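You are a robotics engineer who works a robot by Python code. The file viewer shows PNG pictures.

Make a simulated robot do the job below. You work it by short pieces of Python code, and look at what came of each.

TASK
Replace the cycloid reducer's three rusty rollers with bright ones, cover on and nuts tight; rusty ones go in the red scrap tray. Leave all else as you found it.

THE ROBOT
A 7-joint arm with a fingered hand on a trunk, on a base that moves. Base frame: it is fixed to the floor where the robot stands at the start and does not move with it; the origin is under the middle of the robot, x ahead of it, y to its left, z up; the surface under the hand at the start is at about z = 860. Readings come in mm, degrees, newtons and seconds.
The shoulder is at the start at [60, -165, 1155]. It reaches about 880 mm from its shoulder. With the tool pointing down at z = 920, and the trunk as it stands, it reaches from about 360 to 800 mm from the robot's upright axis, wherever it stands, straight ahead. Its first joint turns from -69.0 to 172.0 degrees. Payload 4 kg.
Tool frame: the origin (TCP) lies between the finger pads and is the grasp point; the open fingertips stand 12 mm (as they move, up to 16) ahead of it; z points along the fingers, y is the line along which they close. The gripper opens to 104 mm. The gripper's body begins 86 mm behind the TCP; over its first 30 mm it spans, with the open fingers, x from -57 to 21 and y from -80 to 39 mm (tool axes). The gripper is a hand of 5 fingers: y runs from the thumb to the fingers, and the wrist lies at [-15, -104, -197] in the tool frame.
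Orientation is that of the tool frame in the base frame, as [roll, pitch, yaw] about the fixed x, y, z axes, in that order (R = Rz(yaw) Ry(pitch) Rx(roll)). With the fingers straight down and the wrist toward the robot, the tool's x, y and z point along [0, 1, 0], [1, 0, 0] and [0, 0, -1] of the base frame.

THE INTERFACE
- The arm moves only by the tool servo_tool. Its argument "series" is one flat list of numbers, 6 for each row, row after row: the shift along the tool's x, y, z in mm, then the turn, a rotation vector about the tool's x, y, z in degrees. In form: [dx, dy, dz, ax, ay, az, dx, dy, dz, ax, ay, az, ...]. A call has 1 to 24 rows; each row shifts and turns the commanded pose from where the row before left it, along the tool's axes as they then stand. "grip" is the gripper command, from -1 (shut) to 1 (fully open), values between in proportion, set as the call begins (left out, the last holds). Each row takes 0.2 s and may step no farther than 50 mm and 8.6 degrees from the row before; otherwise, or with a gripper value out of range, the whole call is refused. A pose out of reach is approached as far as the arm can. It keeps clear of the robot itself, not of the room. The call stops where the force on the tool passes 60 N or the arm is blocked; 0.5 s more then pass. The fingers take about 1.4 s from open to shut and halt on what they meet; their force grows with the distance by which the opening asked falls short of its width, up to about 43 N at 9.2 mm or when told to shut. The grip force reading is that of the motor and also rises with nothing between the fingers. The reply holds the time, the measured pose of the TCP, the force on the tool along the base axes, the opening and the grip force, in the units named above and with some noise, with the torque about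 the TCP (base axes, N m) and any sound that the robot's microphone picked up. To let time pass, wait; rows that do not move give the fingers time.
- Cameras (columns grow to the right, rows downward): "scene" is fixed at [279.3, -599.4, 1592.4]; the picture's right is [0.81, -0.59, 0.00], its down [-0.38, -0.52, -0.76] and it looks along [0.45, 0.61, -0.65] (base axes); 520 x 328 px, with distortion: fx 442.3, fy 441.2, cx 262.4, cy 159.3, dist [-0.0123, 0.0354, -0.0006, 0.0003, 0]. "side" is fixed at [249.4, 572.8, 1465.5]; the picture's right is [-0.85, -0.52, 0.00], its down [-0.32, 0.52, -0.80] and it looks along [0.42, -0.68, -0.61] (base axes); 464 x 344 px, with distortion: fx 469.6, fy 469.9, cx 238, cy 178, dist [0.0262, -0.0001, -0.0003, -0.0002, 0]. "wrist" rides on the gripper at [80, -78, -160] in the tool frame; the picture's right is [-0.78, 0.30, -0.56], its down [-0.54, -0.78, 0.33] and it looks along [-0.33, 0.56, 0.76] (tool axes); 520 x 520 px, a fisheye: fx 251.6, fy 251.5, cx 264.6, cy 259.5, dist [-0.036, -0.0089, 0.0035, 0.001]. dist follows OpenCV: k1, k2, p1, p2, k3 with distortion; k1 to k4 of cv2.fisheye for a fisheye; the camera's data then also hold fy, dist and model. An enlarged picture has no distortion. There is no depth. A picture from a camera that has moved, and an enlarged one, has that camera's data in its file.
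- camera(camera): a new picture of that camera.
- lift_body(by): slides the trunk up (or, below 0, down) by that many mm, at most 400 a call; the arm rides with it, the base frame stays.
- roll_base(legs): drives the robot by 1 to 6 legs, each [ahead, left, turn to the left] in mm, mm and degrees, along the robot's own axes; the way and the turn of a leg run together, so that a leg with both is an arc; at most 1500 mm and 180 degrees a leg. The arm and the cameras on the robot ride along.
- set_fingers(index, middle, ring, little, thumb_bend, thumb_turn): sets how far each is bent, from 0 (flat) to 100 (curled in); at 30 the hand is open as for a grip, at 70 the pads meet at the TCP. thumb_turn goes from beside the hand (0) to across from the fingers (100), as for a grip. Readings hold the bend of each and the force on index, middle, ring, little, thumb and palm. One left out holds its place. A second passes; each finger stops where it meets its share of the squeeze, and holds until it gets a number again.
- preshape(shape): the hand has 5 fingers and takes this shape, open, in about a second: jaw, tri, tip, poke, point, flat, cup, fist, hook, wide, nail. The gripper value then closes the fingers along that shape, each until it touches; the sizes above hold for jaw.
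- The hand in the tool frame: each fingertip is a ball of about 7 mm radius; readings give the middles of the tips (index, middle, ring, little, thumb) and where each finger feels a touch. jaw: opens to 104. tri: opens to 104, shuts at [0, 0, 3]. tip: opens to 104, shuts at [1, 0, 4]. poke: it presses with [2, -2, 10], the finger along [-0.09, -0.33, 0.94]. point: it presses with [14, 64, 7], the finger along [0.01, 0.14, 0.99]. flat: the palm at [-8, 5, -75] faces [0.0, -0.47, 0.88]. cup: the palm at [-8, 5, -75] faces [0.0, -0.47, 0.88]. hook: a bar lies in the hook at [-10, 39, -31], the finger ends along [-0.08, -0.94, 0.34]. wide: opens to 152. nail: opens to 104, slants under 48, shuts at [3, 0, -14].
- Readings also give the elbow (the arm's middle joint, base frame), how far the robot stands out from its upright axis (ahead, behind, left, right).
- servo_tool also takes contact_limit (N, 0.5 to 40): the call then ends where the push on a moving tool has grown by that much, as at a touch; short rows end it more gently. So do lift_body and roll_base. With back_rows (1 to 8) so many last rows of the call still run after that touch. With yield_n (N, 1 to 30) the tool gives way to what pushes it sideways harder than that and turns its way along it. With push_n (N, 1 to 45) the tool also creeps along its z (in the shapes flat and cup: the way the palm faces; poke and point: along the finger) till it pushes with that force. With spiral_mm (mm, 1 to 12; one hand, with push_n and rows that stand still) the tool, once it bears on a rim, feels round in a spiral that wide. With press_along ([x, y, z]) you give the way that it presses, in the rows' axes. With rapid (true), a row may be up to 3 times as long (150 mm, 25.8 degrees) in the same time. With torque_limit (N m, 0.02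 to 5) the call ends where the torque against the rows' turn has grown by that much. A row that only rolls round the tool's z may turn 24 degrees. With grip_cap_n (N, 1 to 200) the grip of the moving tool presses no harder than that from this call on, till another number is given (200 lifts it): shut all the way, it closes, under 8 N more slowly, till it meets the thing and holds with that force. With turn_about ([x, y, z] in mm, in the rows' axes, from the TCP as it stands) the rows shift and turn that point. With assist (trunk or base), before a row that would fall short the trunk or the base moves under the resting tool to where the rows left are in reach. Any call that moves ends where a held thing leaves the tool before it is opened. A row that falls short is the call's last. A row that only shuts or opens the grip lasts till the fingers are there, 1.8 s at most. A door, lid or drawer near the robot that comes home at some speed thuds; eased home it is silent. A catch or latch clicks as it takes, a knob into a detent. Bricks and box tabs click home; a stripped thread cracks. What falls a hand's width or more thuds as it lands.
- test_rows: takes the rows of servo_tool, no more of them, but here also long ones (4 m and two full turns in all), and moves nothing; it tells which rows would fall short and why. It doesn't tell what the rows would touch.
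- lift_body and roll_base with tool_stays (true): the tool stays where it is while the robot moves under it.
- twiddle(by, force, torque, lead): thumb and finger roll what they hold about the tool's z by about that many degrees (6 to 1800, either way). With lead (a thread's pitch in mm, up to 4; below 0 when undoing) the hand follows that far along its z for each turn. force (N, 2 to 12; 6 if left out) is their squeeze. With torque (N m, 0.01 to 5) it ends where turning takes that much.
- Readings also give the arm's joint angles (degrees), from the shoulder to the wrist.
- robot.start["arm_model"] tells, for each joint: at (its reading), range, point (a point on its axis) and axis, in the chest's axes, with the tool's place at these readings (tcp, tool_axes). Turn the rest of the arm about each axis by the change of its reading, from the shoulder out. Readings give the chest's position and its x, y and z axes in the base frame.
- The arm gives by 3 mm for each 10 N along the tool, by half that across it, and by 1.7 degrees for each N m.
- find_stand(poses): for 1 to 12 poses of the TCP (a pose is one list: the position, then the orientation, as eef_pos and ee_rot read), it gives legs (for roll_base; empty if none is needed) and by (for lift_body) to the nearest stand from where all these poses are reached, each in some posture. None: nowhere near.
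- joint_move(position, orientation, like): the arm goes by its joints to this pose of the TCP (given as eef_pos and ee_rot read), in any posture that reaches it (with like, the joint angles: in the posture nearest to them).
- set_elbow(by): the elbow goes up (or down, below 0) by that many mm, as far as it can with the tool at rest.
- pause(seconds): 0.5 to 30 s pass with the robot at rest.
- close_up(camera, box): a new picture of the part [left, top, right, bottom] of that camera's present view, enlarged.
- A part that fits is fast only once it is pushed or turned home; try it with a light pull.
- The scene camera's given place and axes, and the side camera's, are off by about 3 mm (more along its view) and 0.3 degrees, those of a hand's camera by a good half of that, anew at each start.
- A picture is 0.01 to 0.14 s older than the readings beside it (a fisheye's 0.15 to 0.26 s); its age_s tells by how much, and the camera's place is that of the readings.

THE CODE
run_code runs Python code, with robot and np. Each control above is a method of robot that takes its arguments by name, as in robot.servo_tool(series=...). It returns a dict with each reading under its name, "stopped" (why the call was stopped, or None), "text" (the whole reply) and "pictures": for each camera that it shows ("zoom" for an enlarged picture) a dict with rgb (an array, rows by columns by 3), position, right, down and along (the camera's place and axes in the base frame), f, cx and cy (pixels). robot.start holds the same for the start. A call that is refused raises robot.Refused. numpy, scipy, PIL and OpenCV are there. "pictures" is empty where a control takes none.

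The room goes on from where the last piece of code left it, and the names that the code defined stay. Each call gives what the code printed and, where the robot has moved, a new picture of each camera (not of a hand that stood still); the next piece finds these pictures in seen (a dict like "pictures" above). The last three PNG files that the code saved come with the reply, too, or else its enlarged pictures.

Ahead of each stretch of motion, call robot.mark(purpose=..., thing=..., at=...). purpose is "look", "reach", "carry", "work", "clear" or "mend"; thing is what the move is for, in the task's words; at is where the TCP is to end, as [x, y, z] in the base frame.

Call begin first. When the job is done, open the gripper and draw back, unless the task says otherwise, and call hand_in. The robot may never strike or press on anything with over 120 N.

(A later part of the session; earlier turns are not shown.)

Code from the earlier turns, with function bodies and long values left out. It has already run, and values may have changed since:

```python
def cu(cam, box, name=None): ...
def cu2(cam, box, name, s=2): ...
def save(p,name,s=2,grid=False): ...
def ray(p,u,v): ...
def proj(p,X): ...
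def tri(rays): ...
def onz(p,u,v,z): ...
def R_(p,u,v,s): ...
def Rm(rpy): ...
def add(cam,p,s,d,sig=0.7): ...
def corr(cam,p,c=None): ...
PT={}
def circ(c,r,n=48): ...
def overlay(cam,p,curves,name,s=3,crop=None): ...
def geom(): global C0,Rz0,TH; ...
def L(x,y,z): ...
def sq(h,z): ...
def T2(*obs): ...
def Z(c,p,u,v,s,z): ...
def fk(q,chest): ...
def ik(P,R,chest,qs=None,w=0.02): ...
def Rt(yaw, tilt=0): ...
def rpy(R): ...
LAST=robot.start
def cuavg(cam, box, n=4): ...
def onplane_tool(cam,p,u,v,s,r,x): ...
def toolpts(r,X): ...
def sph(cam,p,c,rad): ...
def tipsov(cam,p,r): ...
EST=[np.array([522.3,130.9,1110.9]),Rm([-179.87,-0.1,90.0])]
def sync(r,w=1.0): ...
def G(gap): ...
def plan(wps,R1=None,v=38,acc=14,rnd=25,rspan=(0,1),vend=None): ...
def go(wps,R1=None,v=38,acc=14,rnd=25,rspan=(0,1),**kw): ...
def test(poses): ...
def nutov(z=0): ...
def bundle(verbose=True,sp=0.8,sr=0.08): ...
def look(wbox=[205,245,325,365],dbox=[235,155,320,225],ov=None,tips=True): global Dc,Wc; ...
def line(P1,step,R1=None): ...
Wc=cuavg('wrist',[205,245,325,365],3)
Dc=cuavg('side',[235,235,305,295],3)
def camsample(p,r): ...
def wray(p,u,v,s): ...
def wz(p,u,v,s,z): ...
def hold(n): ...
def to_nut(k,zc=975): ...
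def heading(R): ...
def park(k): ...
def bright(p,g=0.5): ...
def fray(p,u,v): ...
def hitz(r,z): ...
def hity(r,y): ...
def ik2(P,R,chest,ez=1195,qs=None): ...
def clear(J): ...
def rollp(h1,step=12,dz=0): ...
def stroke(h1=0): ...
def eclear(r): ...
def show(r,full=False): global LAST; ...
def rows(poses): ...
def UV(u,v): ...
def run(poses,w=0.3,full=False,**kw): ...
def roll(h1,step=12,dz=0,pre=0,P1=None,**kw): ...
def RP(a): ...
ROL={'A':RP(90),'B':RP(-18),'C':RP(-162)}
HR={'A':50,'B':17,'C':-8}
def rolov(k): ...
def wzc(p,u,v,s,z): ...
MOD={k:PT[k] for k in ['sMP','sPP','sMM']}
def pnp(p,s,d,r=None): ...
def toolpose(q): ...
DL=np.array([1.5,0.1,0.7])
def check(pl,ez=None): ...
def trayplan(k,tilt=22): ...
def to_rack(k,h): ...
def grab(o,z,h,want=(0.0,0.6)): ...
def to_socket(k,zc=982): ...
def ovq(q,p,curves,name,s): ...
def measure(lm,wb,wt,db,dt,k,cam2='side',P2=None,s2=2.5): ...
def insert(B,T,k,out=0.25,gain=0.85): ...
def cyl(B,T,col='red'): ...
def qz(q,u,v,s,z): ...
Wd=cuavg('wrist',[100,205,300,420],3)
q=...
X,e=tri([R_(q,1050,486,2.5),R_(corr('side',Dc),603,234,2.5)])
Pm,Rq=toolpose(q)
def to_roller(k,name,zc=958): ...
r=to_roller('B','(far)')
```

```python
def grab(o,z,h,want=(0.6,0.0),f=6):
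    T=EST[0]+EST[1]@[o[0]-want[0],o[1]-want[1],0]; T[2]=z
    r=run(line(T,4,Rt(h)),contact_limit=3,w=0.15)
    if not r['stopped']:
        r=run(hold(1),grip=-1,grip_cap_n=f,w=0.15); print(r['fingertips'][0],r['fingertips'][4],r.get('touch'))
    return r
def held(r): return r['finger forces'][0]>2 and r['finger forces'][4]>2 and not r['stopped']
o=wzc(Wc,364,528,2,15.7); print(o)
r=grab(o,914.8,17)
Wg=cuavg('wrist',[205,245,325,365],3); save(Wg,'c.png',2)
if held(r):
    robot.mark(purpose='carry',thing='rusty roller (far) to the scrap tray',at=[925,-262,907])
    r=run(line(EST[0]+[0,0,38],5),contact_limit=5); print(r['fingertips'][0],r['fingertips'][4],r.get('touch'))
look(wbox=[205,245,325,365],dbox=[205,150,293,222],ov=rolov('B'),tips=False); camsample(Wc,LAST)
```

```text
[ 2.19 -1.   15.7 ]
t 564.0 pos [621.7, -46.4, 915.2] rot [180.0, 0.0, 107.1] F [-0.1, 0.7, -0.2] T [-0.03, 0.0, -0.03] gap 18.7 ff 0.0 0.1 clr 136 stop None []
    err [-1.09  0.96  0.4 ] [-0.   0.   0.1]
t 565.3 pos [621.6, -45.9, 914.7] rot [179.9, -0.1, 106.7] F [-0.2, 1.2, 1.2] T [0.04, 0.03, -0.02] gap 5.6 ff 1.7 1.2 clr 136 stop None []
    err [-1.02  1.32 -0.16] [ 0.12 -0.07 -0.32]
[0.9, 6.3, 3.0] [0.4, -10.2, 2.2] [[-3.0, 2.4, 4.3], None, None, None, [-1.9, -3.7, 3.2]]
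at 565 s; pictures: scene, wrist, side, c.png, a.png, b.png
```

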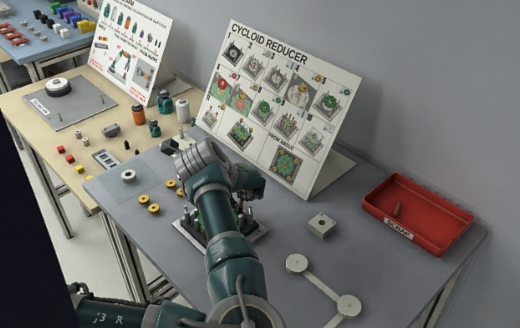

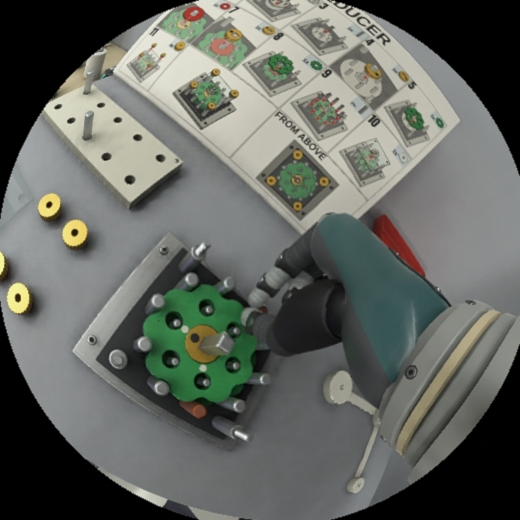

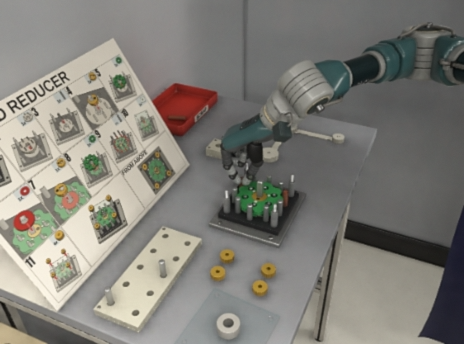

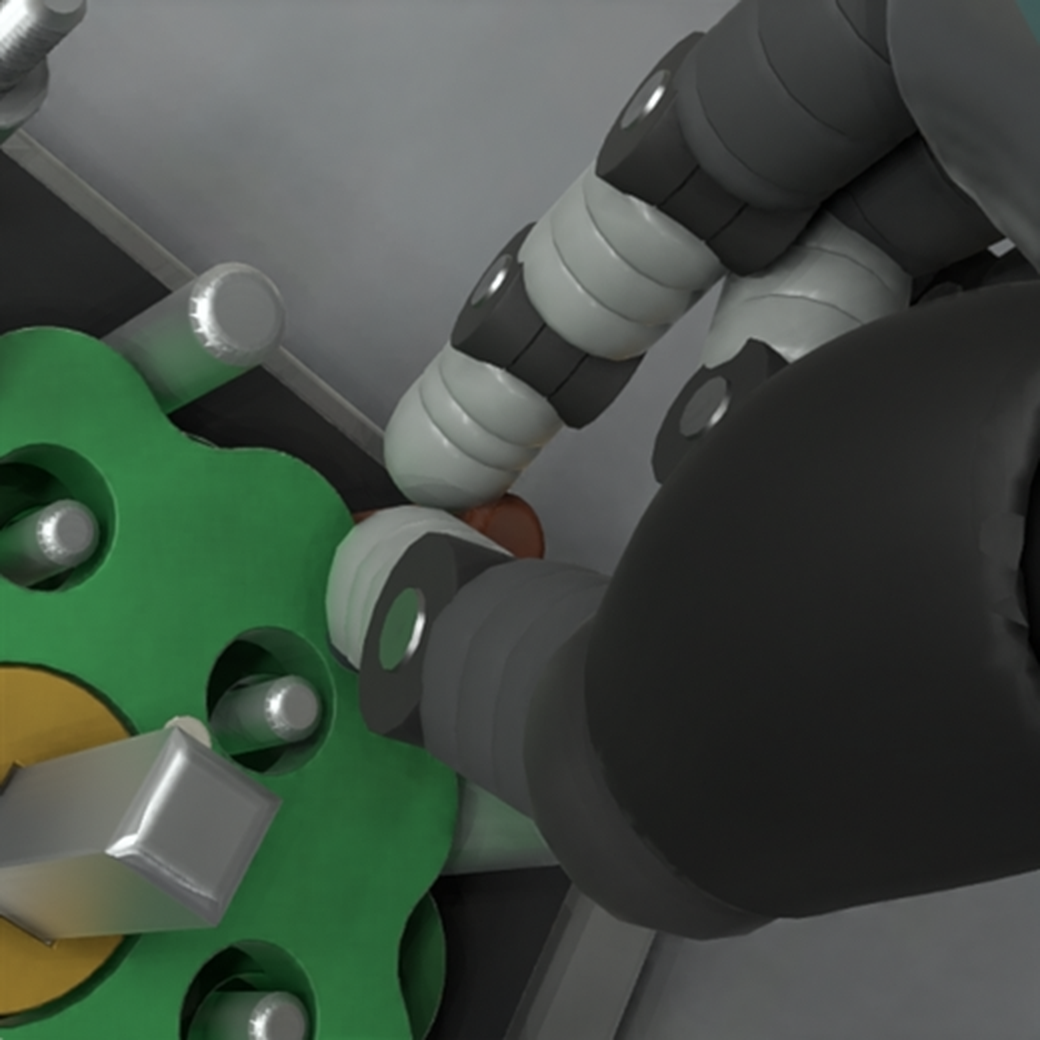

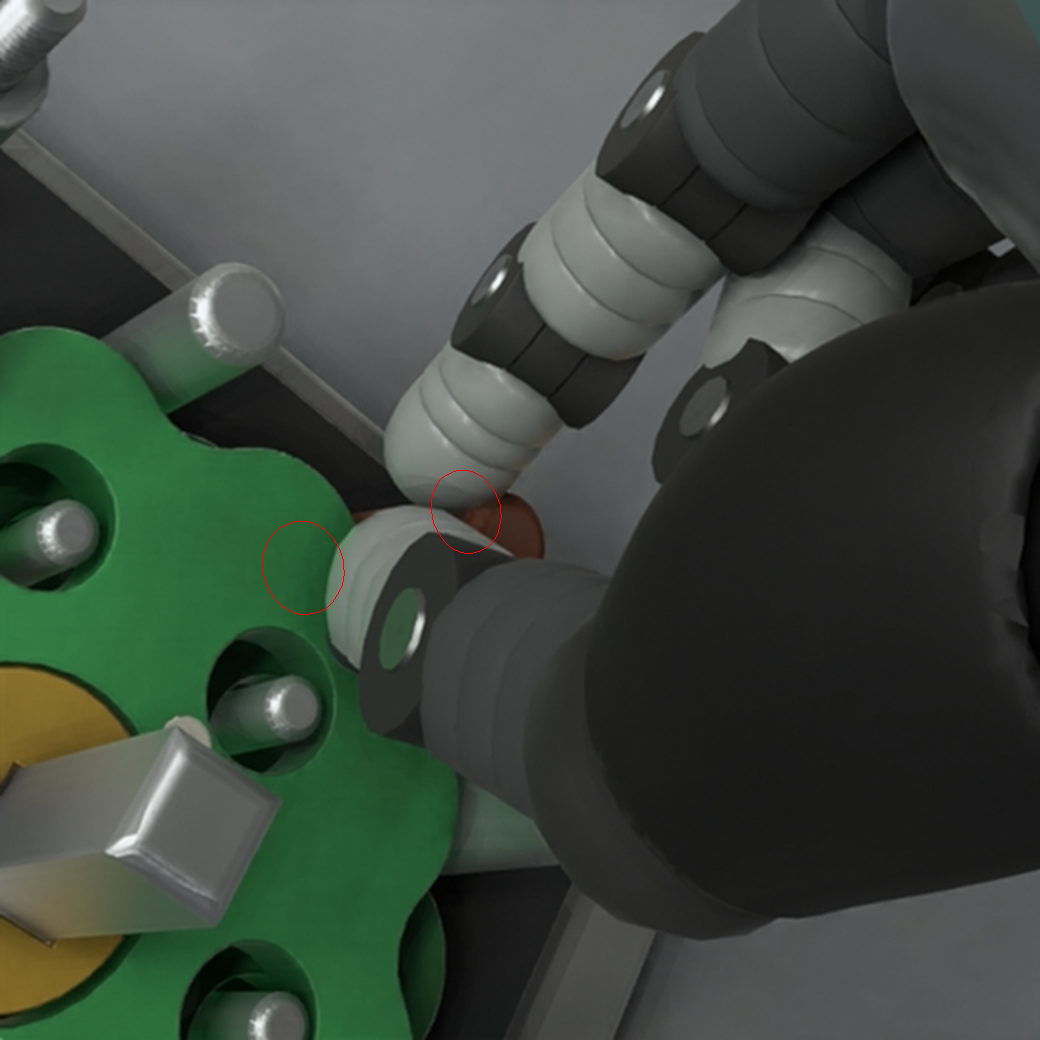

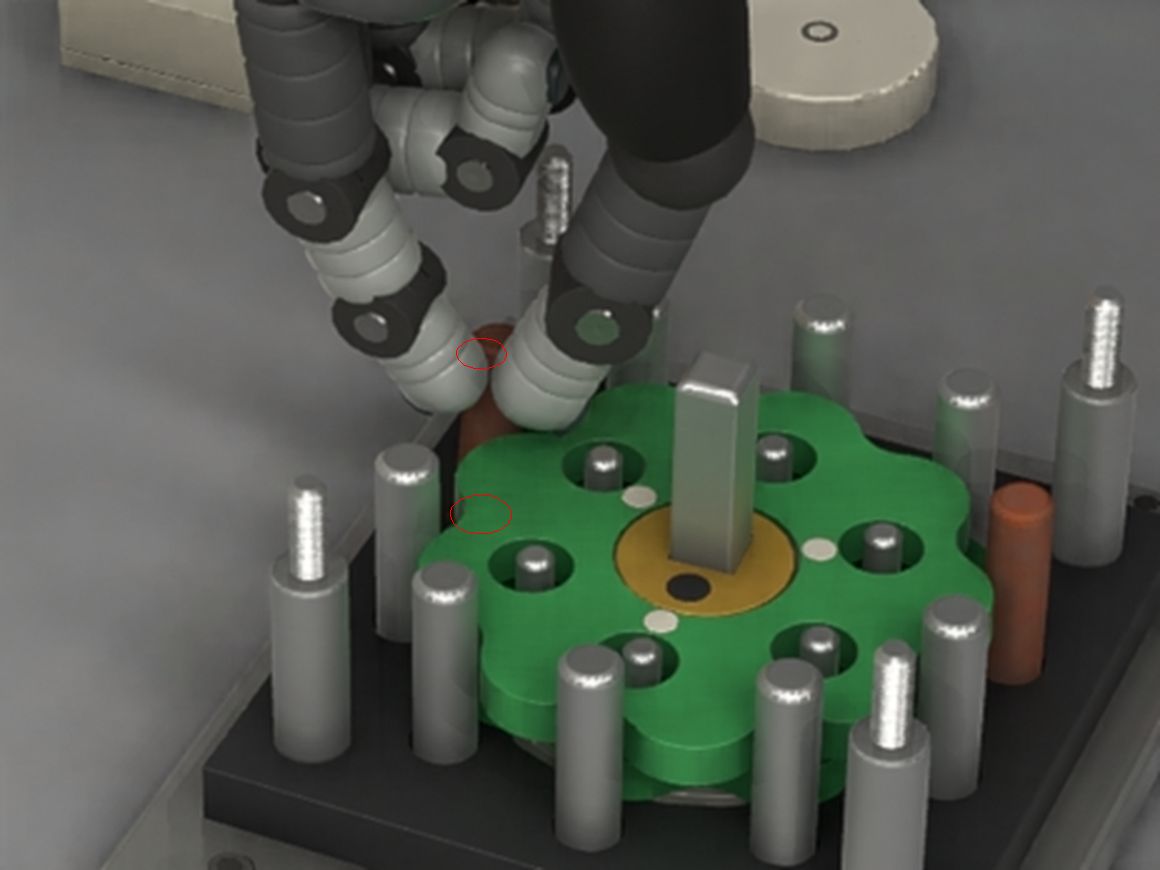

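```python
robot.mark(purpose='mend',thing='grip on the rusty roller (far)',at=[623.3,-48.5,914.8])
r=run(hold(2)+line(EST[0]+EST[1]@[-1.9,0.3,0],1),grip=G(19),w=0.1)
look(wbox=[205,245,325,365],dbox=[205,150,293,222],ov=rolov('B'),tips=False); camsample(Wc,LAST)
```

```text
t 567.2 pos [624.8, -48.8, 915.0] rot [179.9, -0.1, 106.7] F [0.2, 0.2, 0.2] T [0.04, 0.0, -0.01] gap 21.1 ff 0.1 0.0 clr 136 stop None []
    err [ 1.49 -0.05  0.16] [ 0.11 -0.06 -0.27]
at 567 s; pictures: scene, wrist, side, a.png, b.png
```

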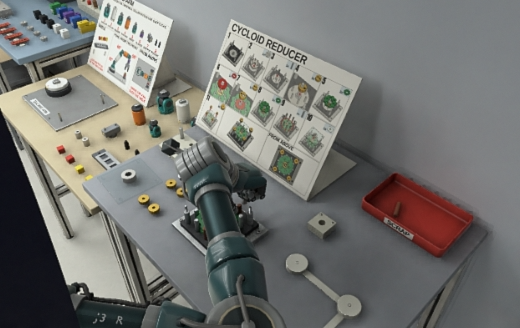

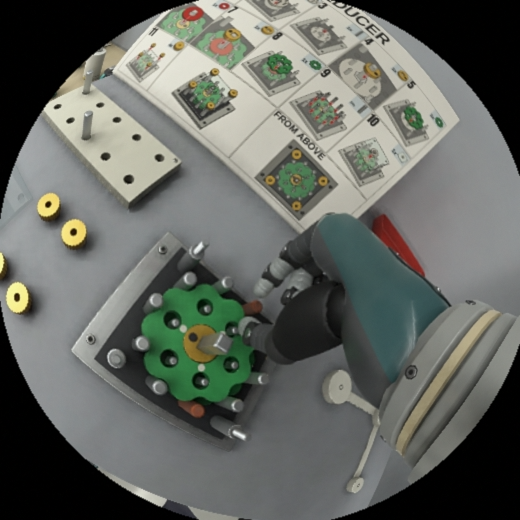

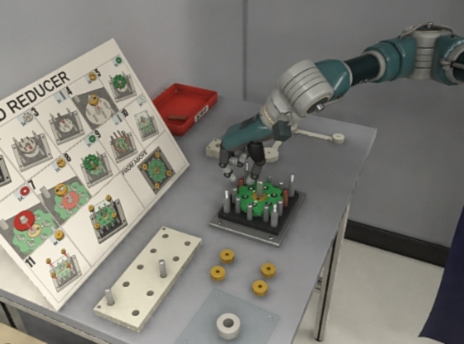

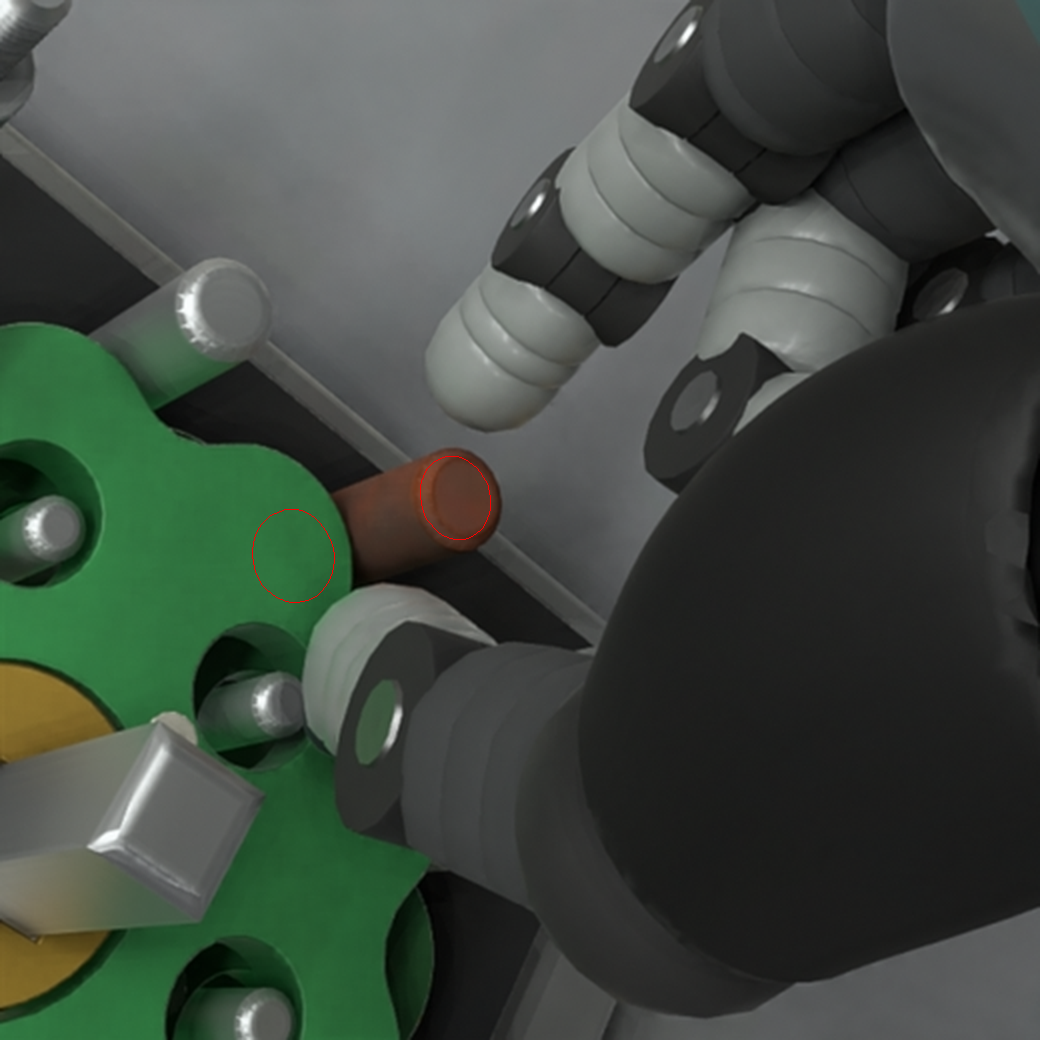

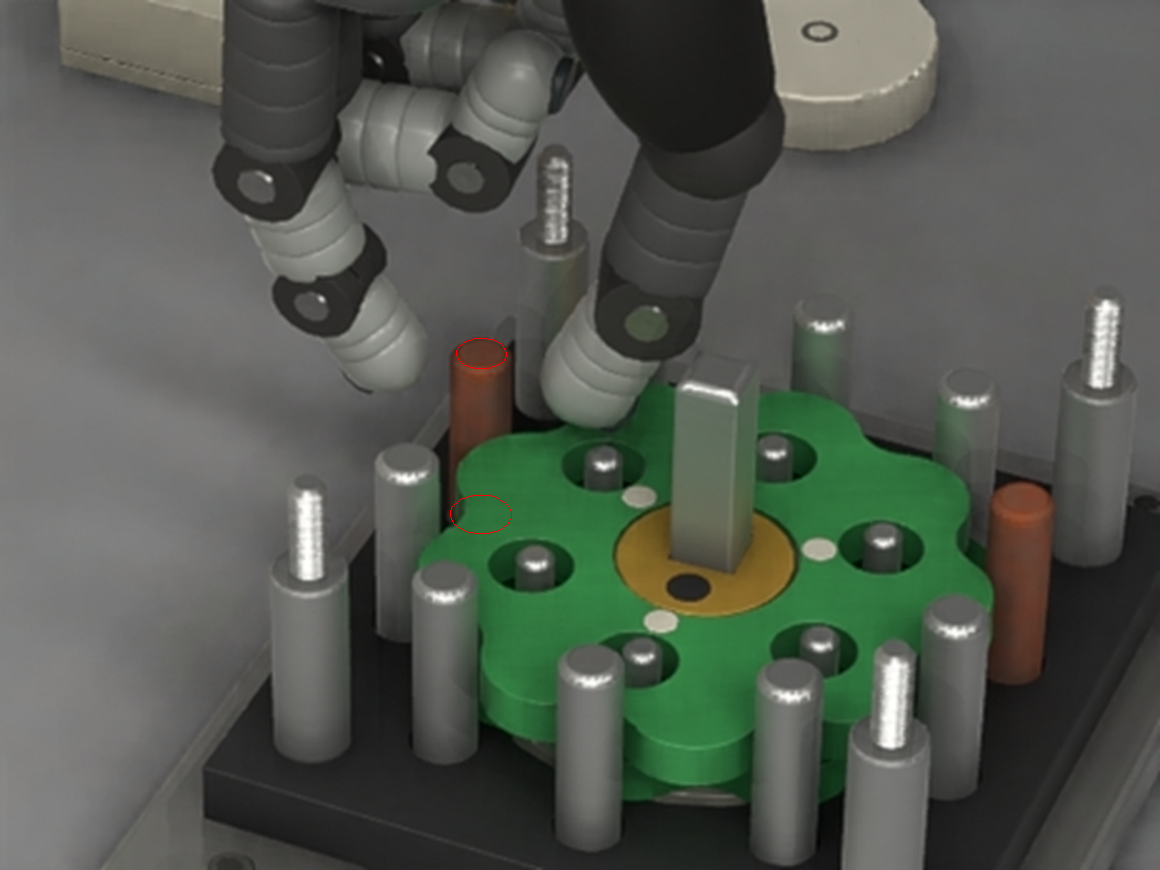

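```python
print(wzc(Wc,462,497,2,0.6),wzc(Wc,462,497,2,1.5))
r=run([(EST[0]+EST[1]@[-0.3,0,0.6],EST[1])],w=0.1)
r=run(hold(1),grip=-1,grip_cap_n=8,w=0.1); print(r['fingertips'][0],r['fingertips'][4],r.get('touch'))
Wg=cuavg('wrist',[205,245,325,365],3); save(Wg,'c.png',2)
def centred(r):
    t=r.get('touch'); f=r['fingertips']
    return held(r) and t and t[0] and t[4] and abs((t[0][0]-f[0][0])+(t[4][0]-f[4][0]))/2<1.6 and min(r['finger forces'][0],r['finger forces'][4])>5
if centred(r):
    robot.mark(purpose='carry',thing='rusty roller (far) to the scrap tray',at=[925,-262,907])
    r=run(line(EST[0]+[0,0,38],5),contact_limit=5); print(r['fingertips'][0],r['fingertips'][4],r.get('touch'))
look(wbox=[205,245,325,365],dbox=[205,150,293,222],ov=rolov('B'),tips=False); camsample(Wc,LAST)
```

```text
[0.35 0.34 0.6 ] [-0.09  0.77  1.5 ]
t 567.7 pos [625.1, -49.1, 914.6] rot [179.9, -0.1, 106.7] F [0.7, -0.7, -0.1] T [-0.01, 0.0, -0.02] gap 21.1 ff 0.1 0.1 clr 135 stop None []
    err [ 1.55 -0.06  0.35] [ 0.1  -0.05 -0.24]
t 569.2 pos [624.4, -48.4, 914.8] rot [179.9, -0.1, 106.7] F [0.6, -0.1, -0.5] T [0.01, -0.03, 0.02] gap 9.5 ff 6.2 6.0 clr 135 stop None []
    err [0.7  0.65 0.51] [ 0.09 -0.05 -0.22]
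[0.8, 8.7, 3.8] [0.2, -10.9, 2.2] [[0.4, 5.4, 3.2], None, None, None, [0.1, -4.5, 2.6]]
t 571.3 pos [623.8, -49.9, 952.9] rot [179.9, -0.1, 106.7] F [-0.1, -0.3, -0.9] T [-0.01, -0.02, 0.0] gap 9.0 ff 6.2 6.1 clr 137 stop None []
    err [ 0.03 -0.92  0.56] [ 0.08 -0.04 -0.2 ]
[0.8, 8.7, 3.8] [0.2, -10.9, 2.2] [[0.7, 4.6, 3.4], None, None, None, [-0.1, -4.4, 2.6]]
at 571 s; pictures: scene, wrist, side, c.png, a.png, b.png
```

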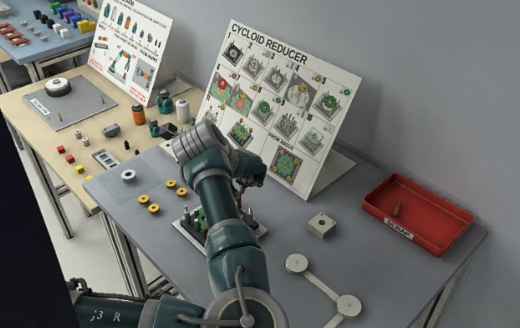

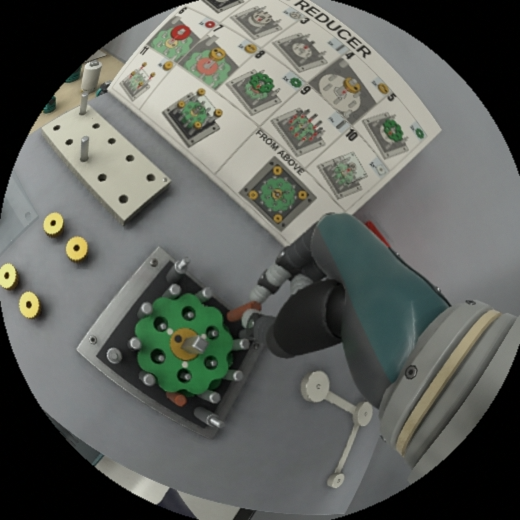

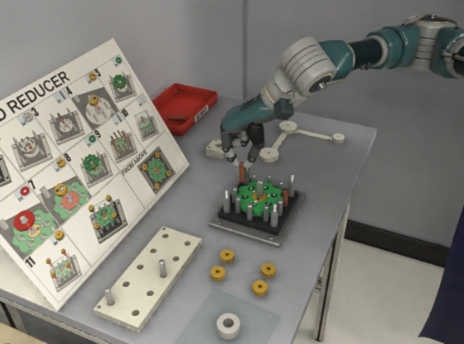

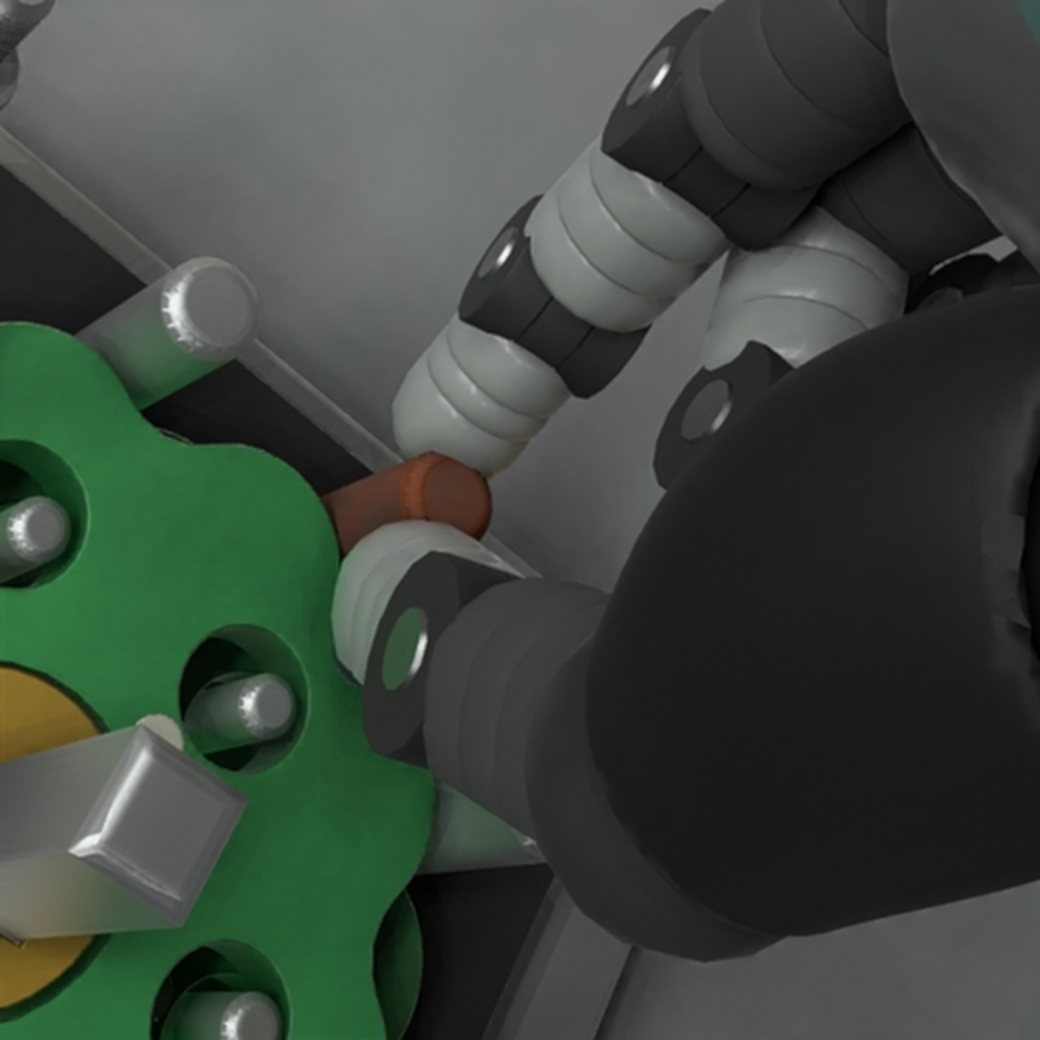

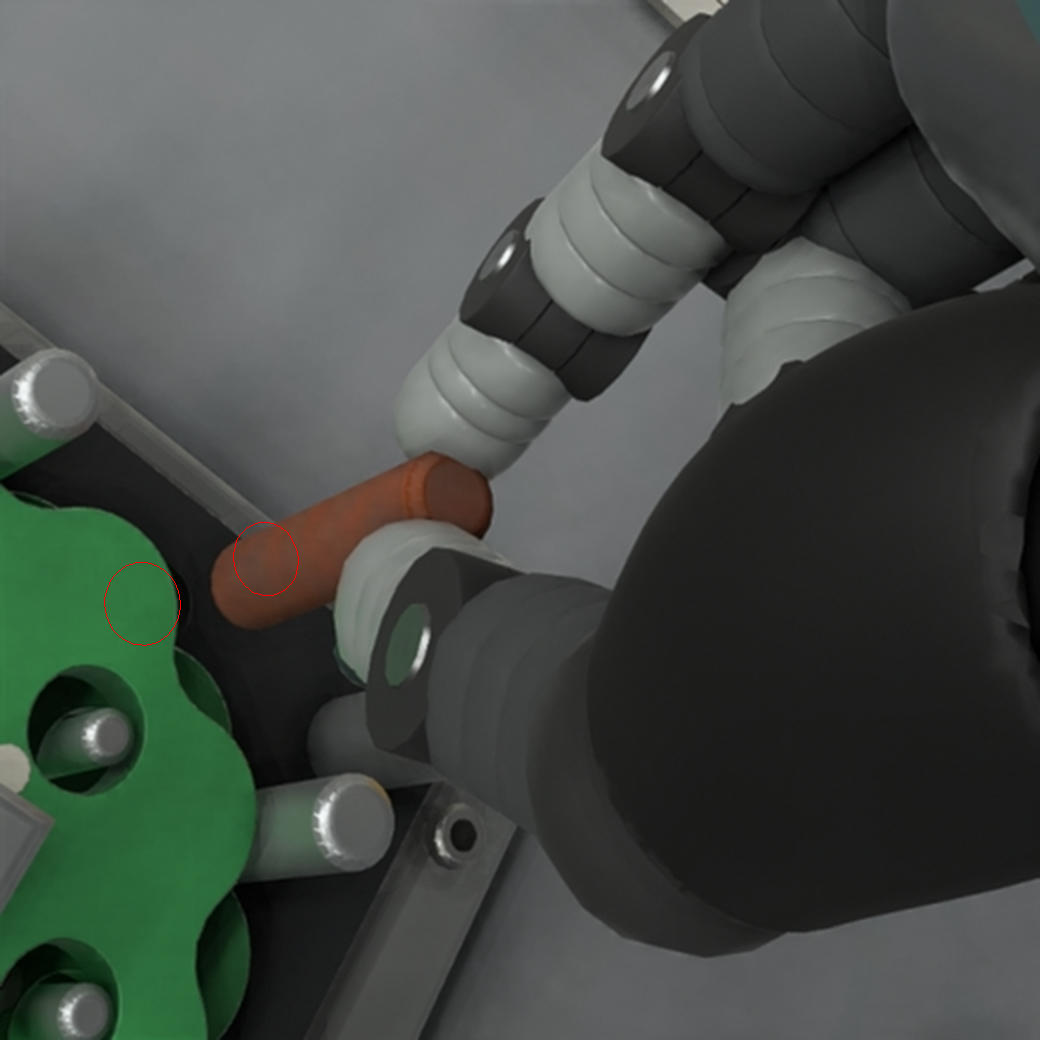

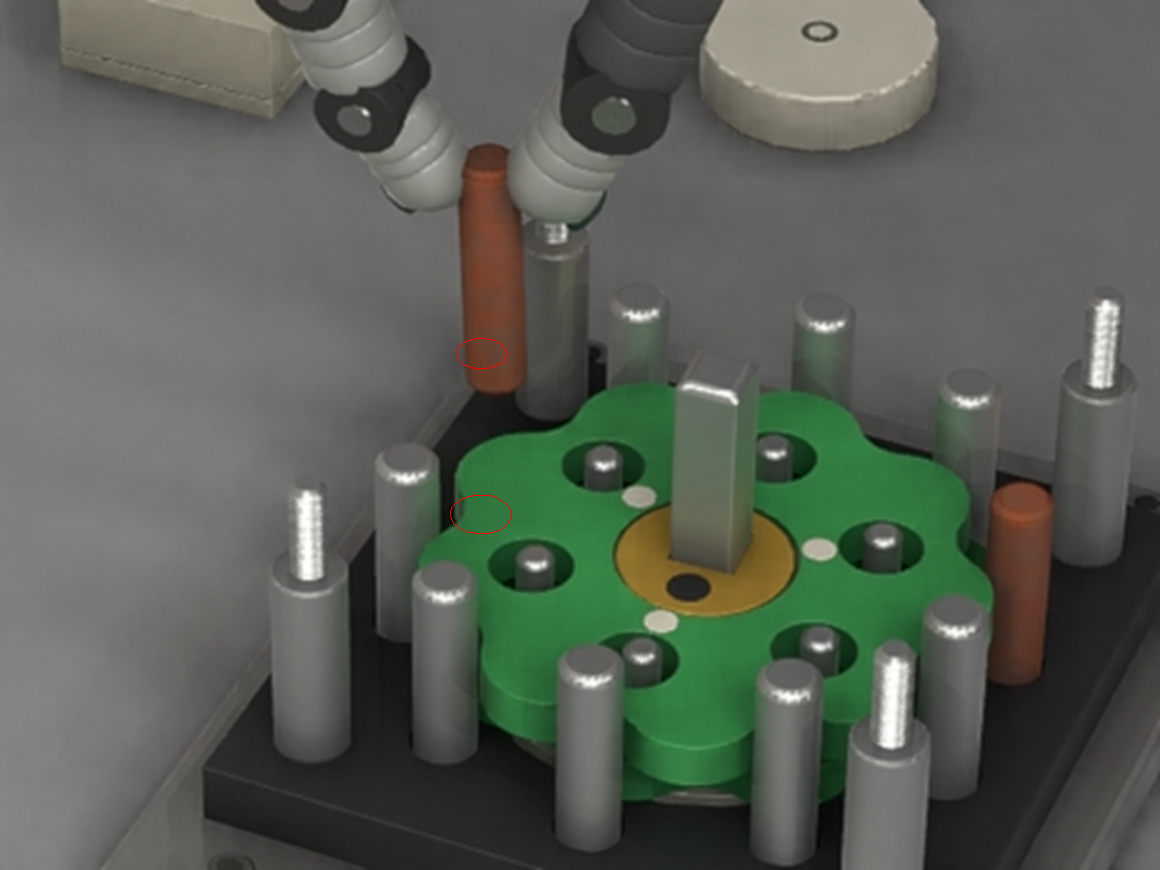

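```python
Sb=cuavg('scene',[205,170,275,225],4); save(bright(Sb,0.75),'a.png',2.5)
pl,T=trayplan('B'); print(T); check(pl)
r=run(pl); print(r['elbow'],r['fingertips'][0],r['fingertips'][4],r.get('touch'))
Sx=cuavg('scene',[345,150,495,270],3); save(Sx,'b.png',2)
S9=cuavg('scene',[175,177,262,260],4); save(bright(S9,0.75),'c.png',2.5)
```

```text
[ 924.89 -262.    907.37]
17 rows; clearance [136, 140, 126, 117, 119, 131, 159, 184, 194, 194] max err 0.0 [  83.   32.  -97.   45. -117.   23. -144.]
t 575.2 pos [927.1, -263.3, 906.9] rot [157.9, 0.0, 90.1] F [0.0, -0.4, 0.2] T [0.02, 0.03, 0.02] gap 10.1 ff 6.6 6.6 clr 188 stop None []
    err [ 2.21 -1.3  -0.47] [ 0.  -0.1  0.1]
[436.1, -333.5, 1082.8] [2.4, 8.2, 2.8] [0.1, -11.4, 1.9] [[1.9, 3.5, 3.2], None, None, None, [1.2, -4.6, 2.5]]
at 575 s; pictures: scene, wrist, side, a.png, b.png, c.png
```

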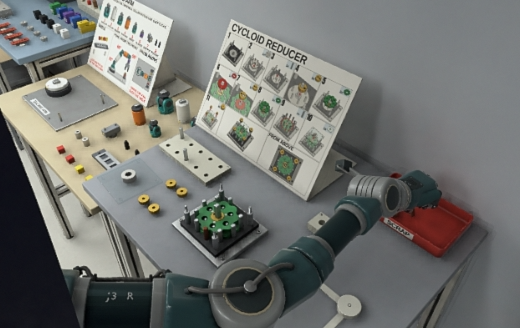

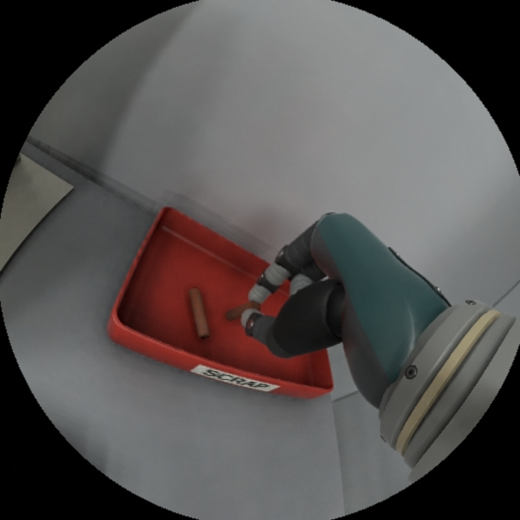

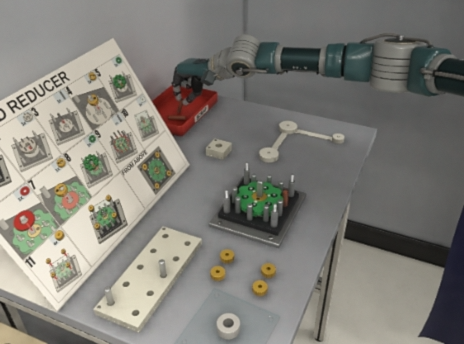

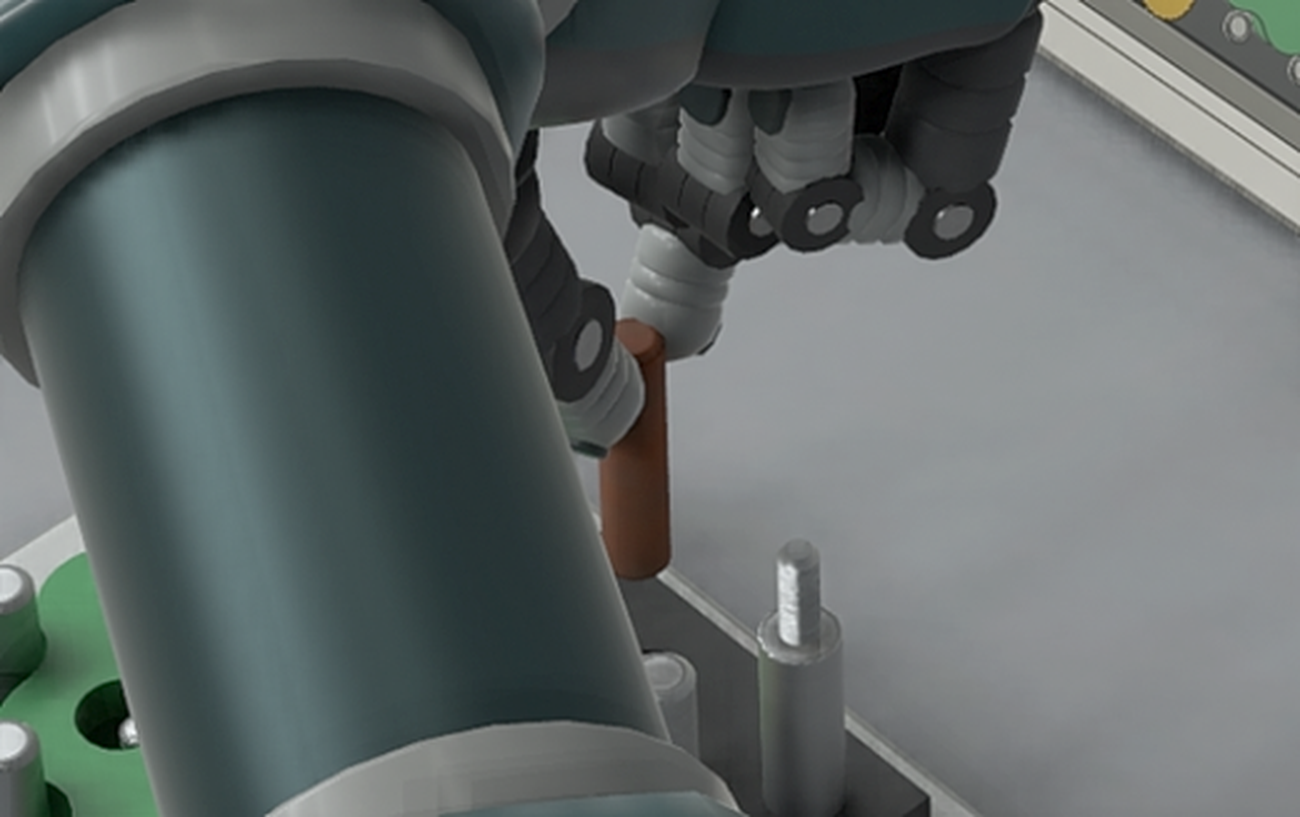

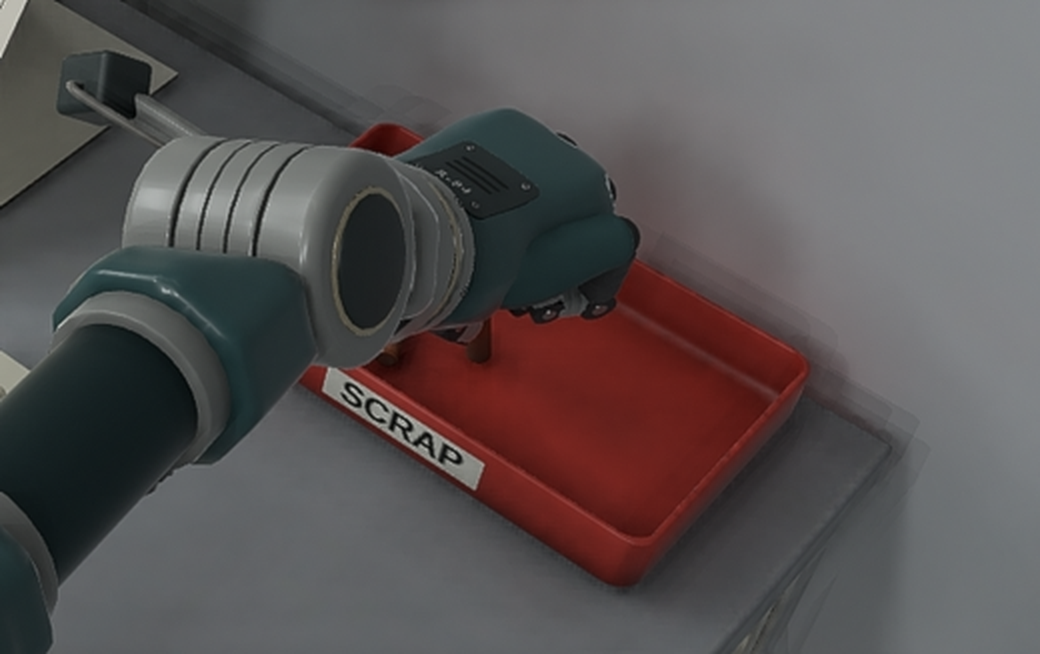

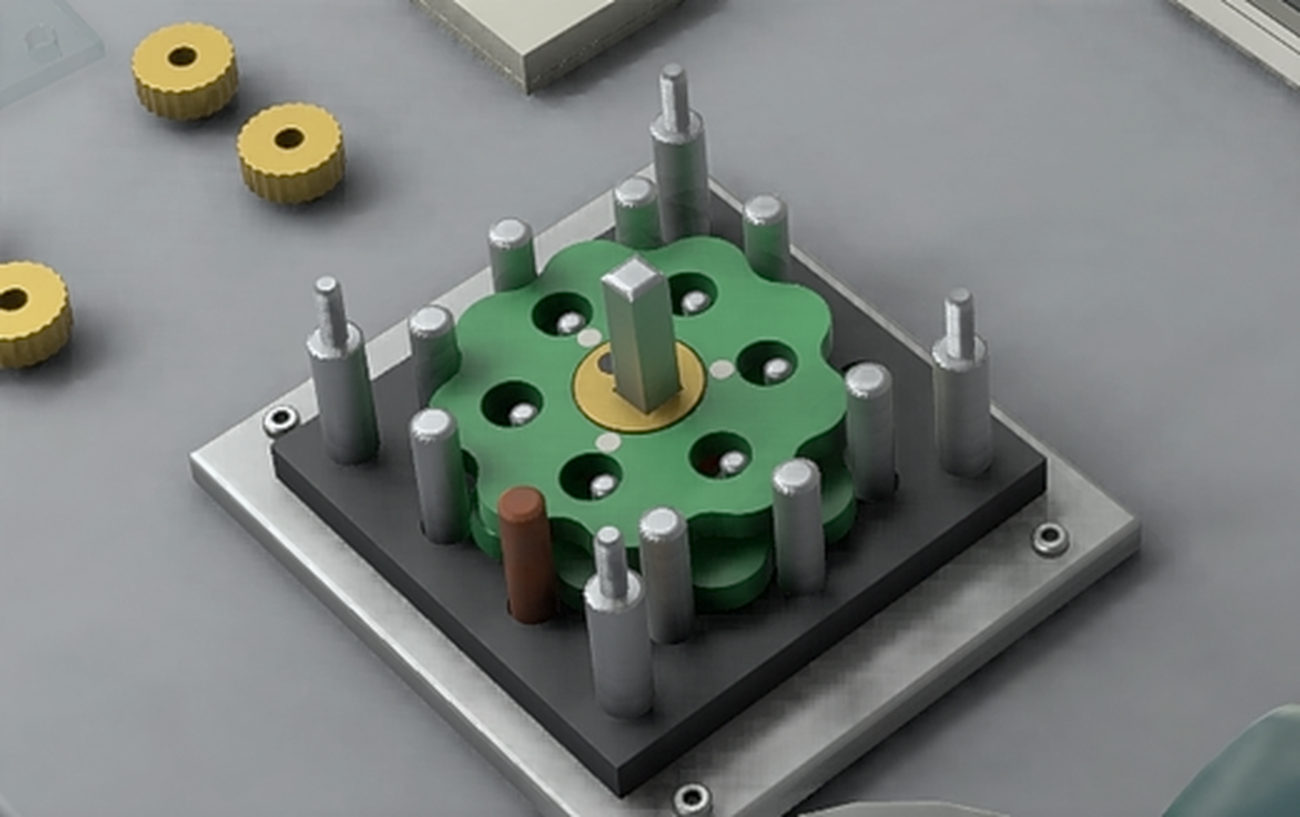

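```python
def to_rack(k,h,zend=950):
    P=EST[0].copy(); K=PT[k]+DL+[-0.9,0,0]
    pl=plan([[P[0]-22,P[1]+4,985],[715,-135,990],[K[0],K[1]-8,982],[K[0],K[1],zend]],Rt(h),v=44,acc=11,rnd=[45,90,40],rspan=(0.08,0.8))
    check(pl); 
    robot.mark(purpose='clear',thing='rusty roller in the scrap tray',at=[float(x) for x in P])
    run(hold(3),grip=G(21))
    robot.mark(purpose='reach',thing='bright roller',at=[float(K[0]),float(K[1]),908.3])
    return run(pl)
r=to_rack('k2',17,950)
r=show(robot.preshape(shape='tri'),True); sync(r,0.3)
Sx=cuavg('scene',[345,150,495,270],3); save(Sx,'c.png',1.5)
look(wbox=[185,215,345,395],dbox=[110,190,230,300],ov=[circ(PT['k2'],4)],tips=False); camsample(Wc,LAST)
```

```text
19 rows; clearance [188, 174, 143, 118, 126, 172, 225, 270, 292, 292, 292] max err 0.0 [  77.    2.  -77.   91. -137.   87. -115.]
t 577.3 pos [926.6, -263.0, 906.6] rot [157.9, 0.0, 90.1] F [-0.9, -1.0, 0.0] T [-0.01, 0.03, 0.01] gap 21.7 ff 0.1 0.0 clr 188 stop None []
    err [ 1.05 -0.61 -0.63] [ 0.   -0.07  0.07]
t 582.2 pos [622.6, 194.7, 950.5] rot [-180.0, 0.1, 107.0] F [1.0, 0.0, 0.3] T [-0.03, -0.01, -0.01] gap 21.7 ff 0.0 0.0 clr 296 stop None []
    err [-1.4   0.64  0.5 ] [-0.1  -0.03 -0.  ]
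time: 583.1
eef_pos: [622.6, 194.6, 950.4]
ee_rot: [-180.0, 0.1, 107.0]
contact_force: [-0.2, 0.3, -0.1]
ft_torque: [0.0, -0.01, 0.0]
finger_gap: 93.0
grasp_force: 0.0
shape: tri
bend: [31.0, 34.0, 95.0, 96.0, 35.0, 98.0]
finger forces: [0.1, 0.1, 0.0, 0.0, 0.0, 0.0]
fingertips: [[8.0, 58.0, 3.5], [-9.2, 54.8, 3.7], [-24.8, -7.1, -55.5], [-36.1, -8.0, -61.8], [0.1, -59.1, 1.1]]
joint angles: [84.5, 3.6, -84.6, 91.3, -130.4, 82.5, -109.2]
elbow: [488.1, -167.6, 1124.1]
trunk travel left (down, up): [-650.0, 260.0]
robot x, y, heading: [86.5, -0.2, 0.0]
stands out: [611.0, 240.0, 240.0, 240.0]
chest position: [93.1, 0.2, 1154.2]
chest axes: [[1.0, -0.0001, -0.003], [0.0001, 1.0, 0.0005], [0.003, -0.0005, 1.0]]
stops so far: 1
at 586 s; pictures: scene, wrist, side, c.png, a.png, b.png
```

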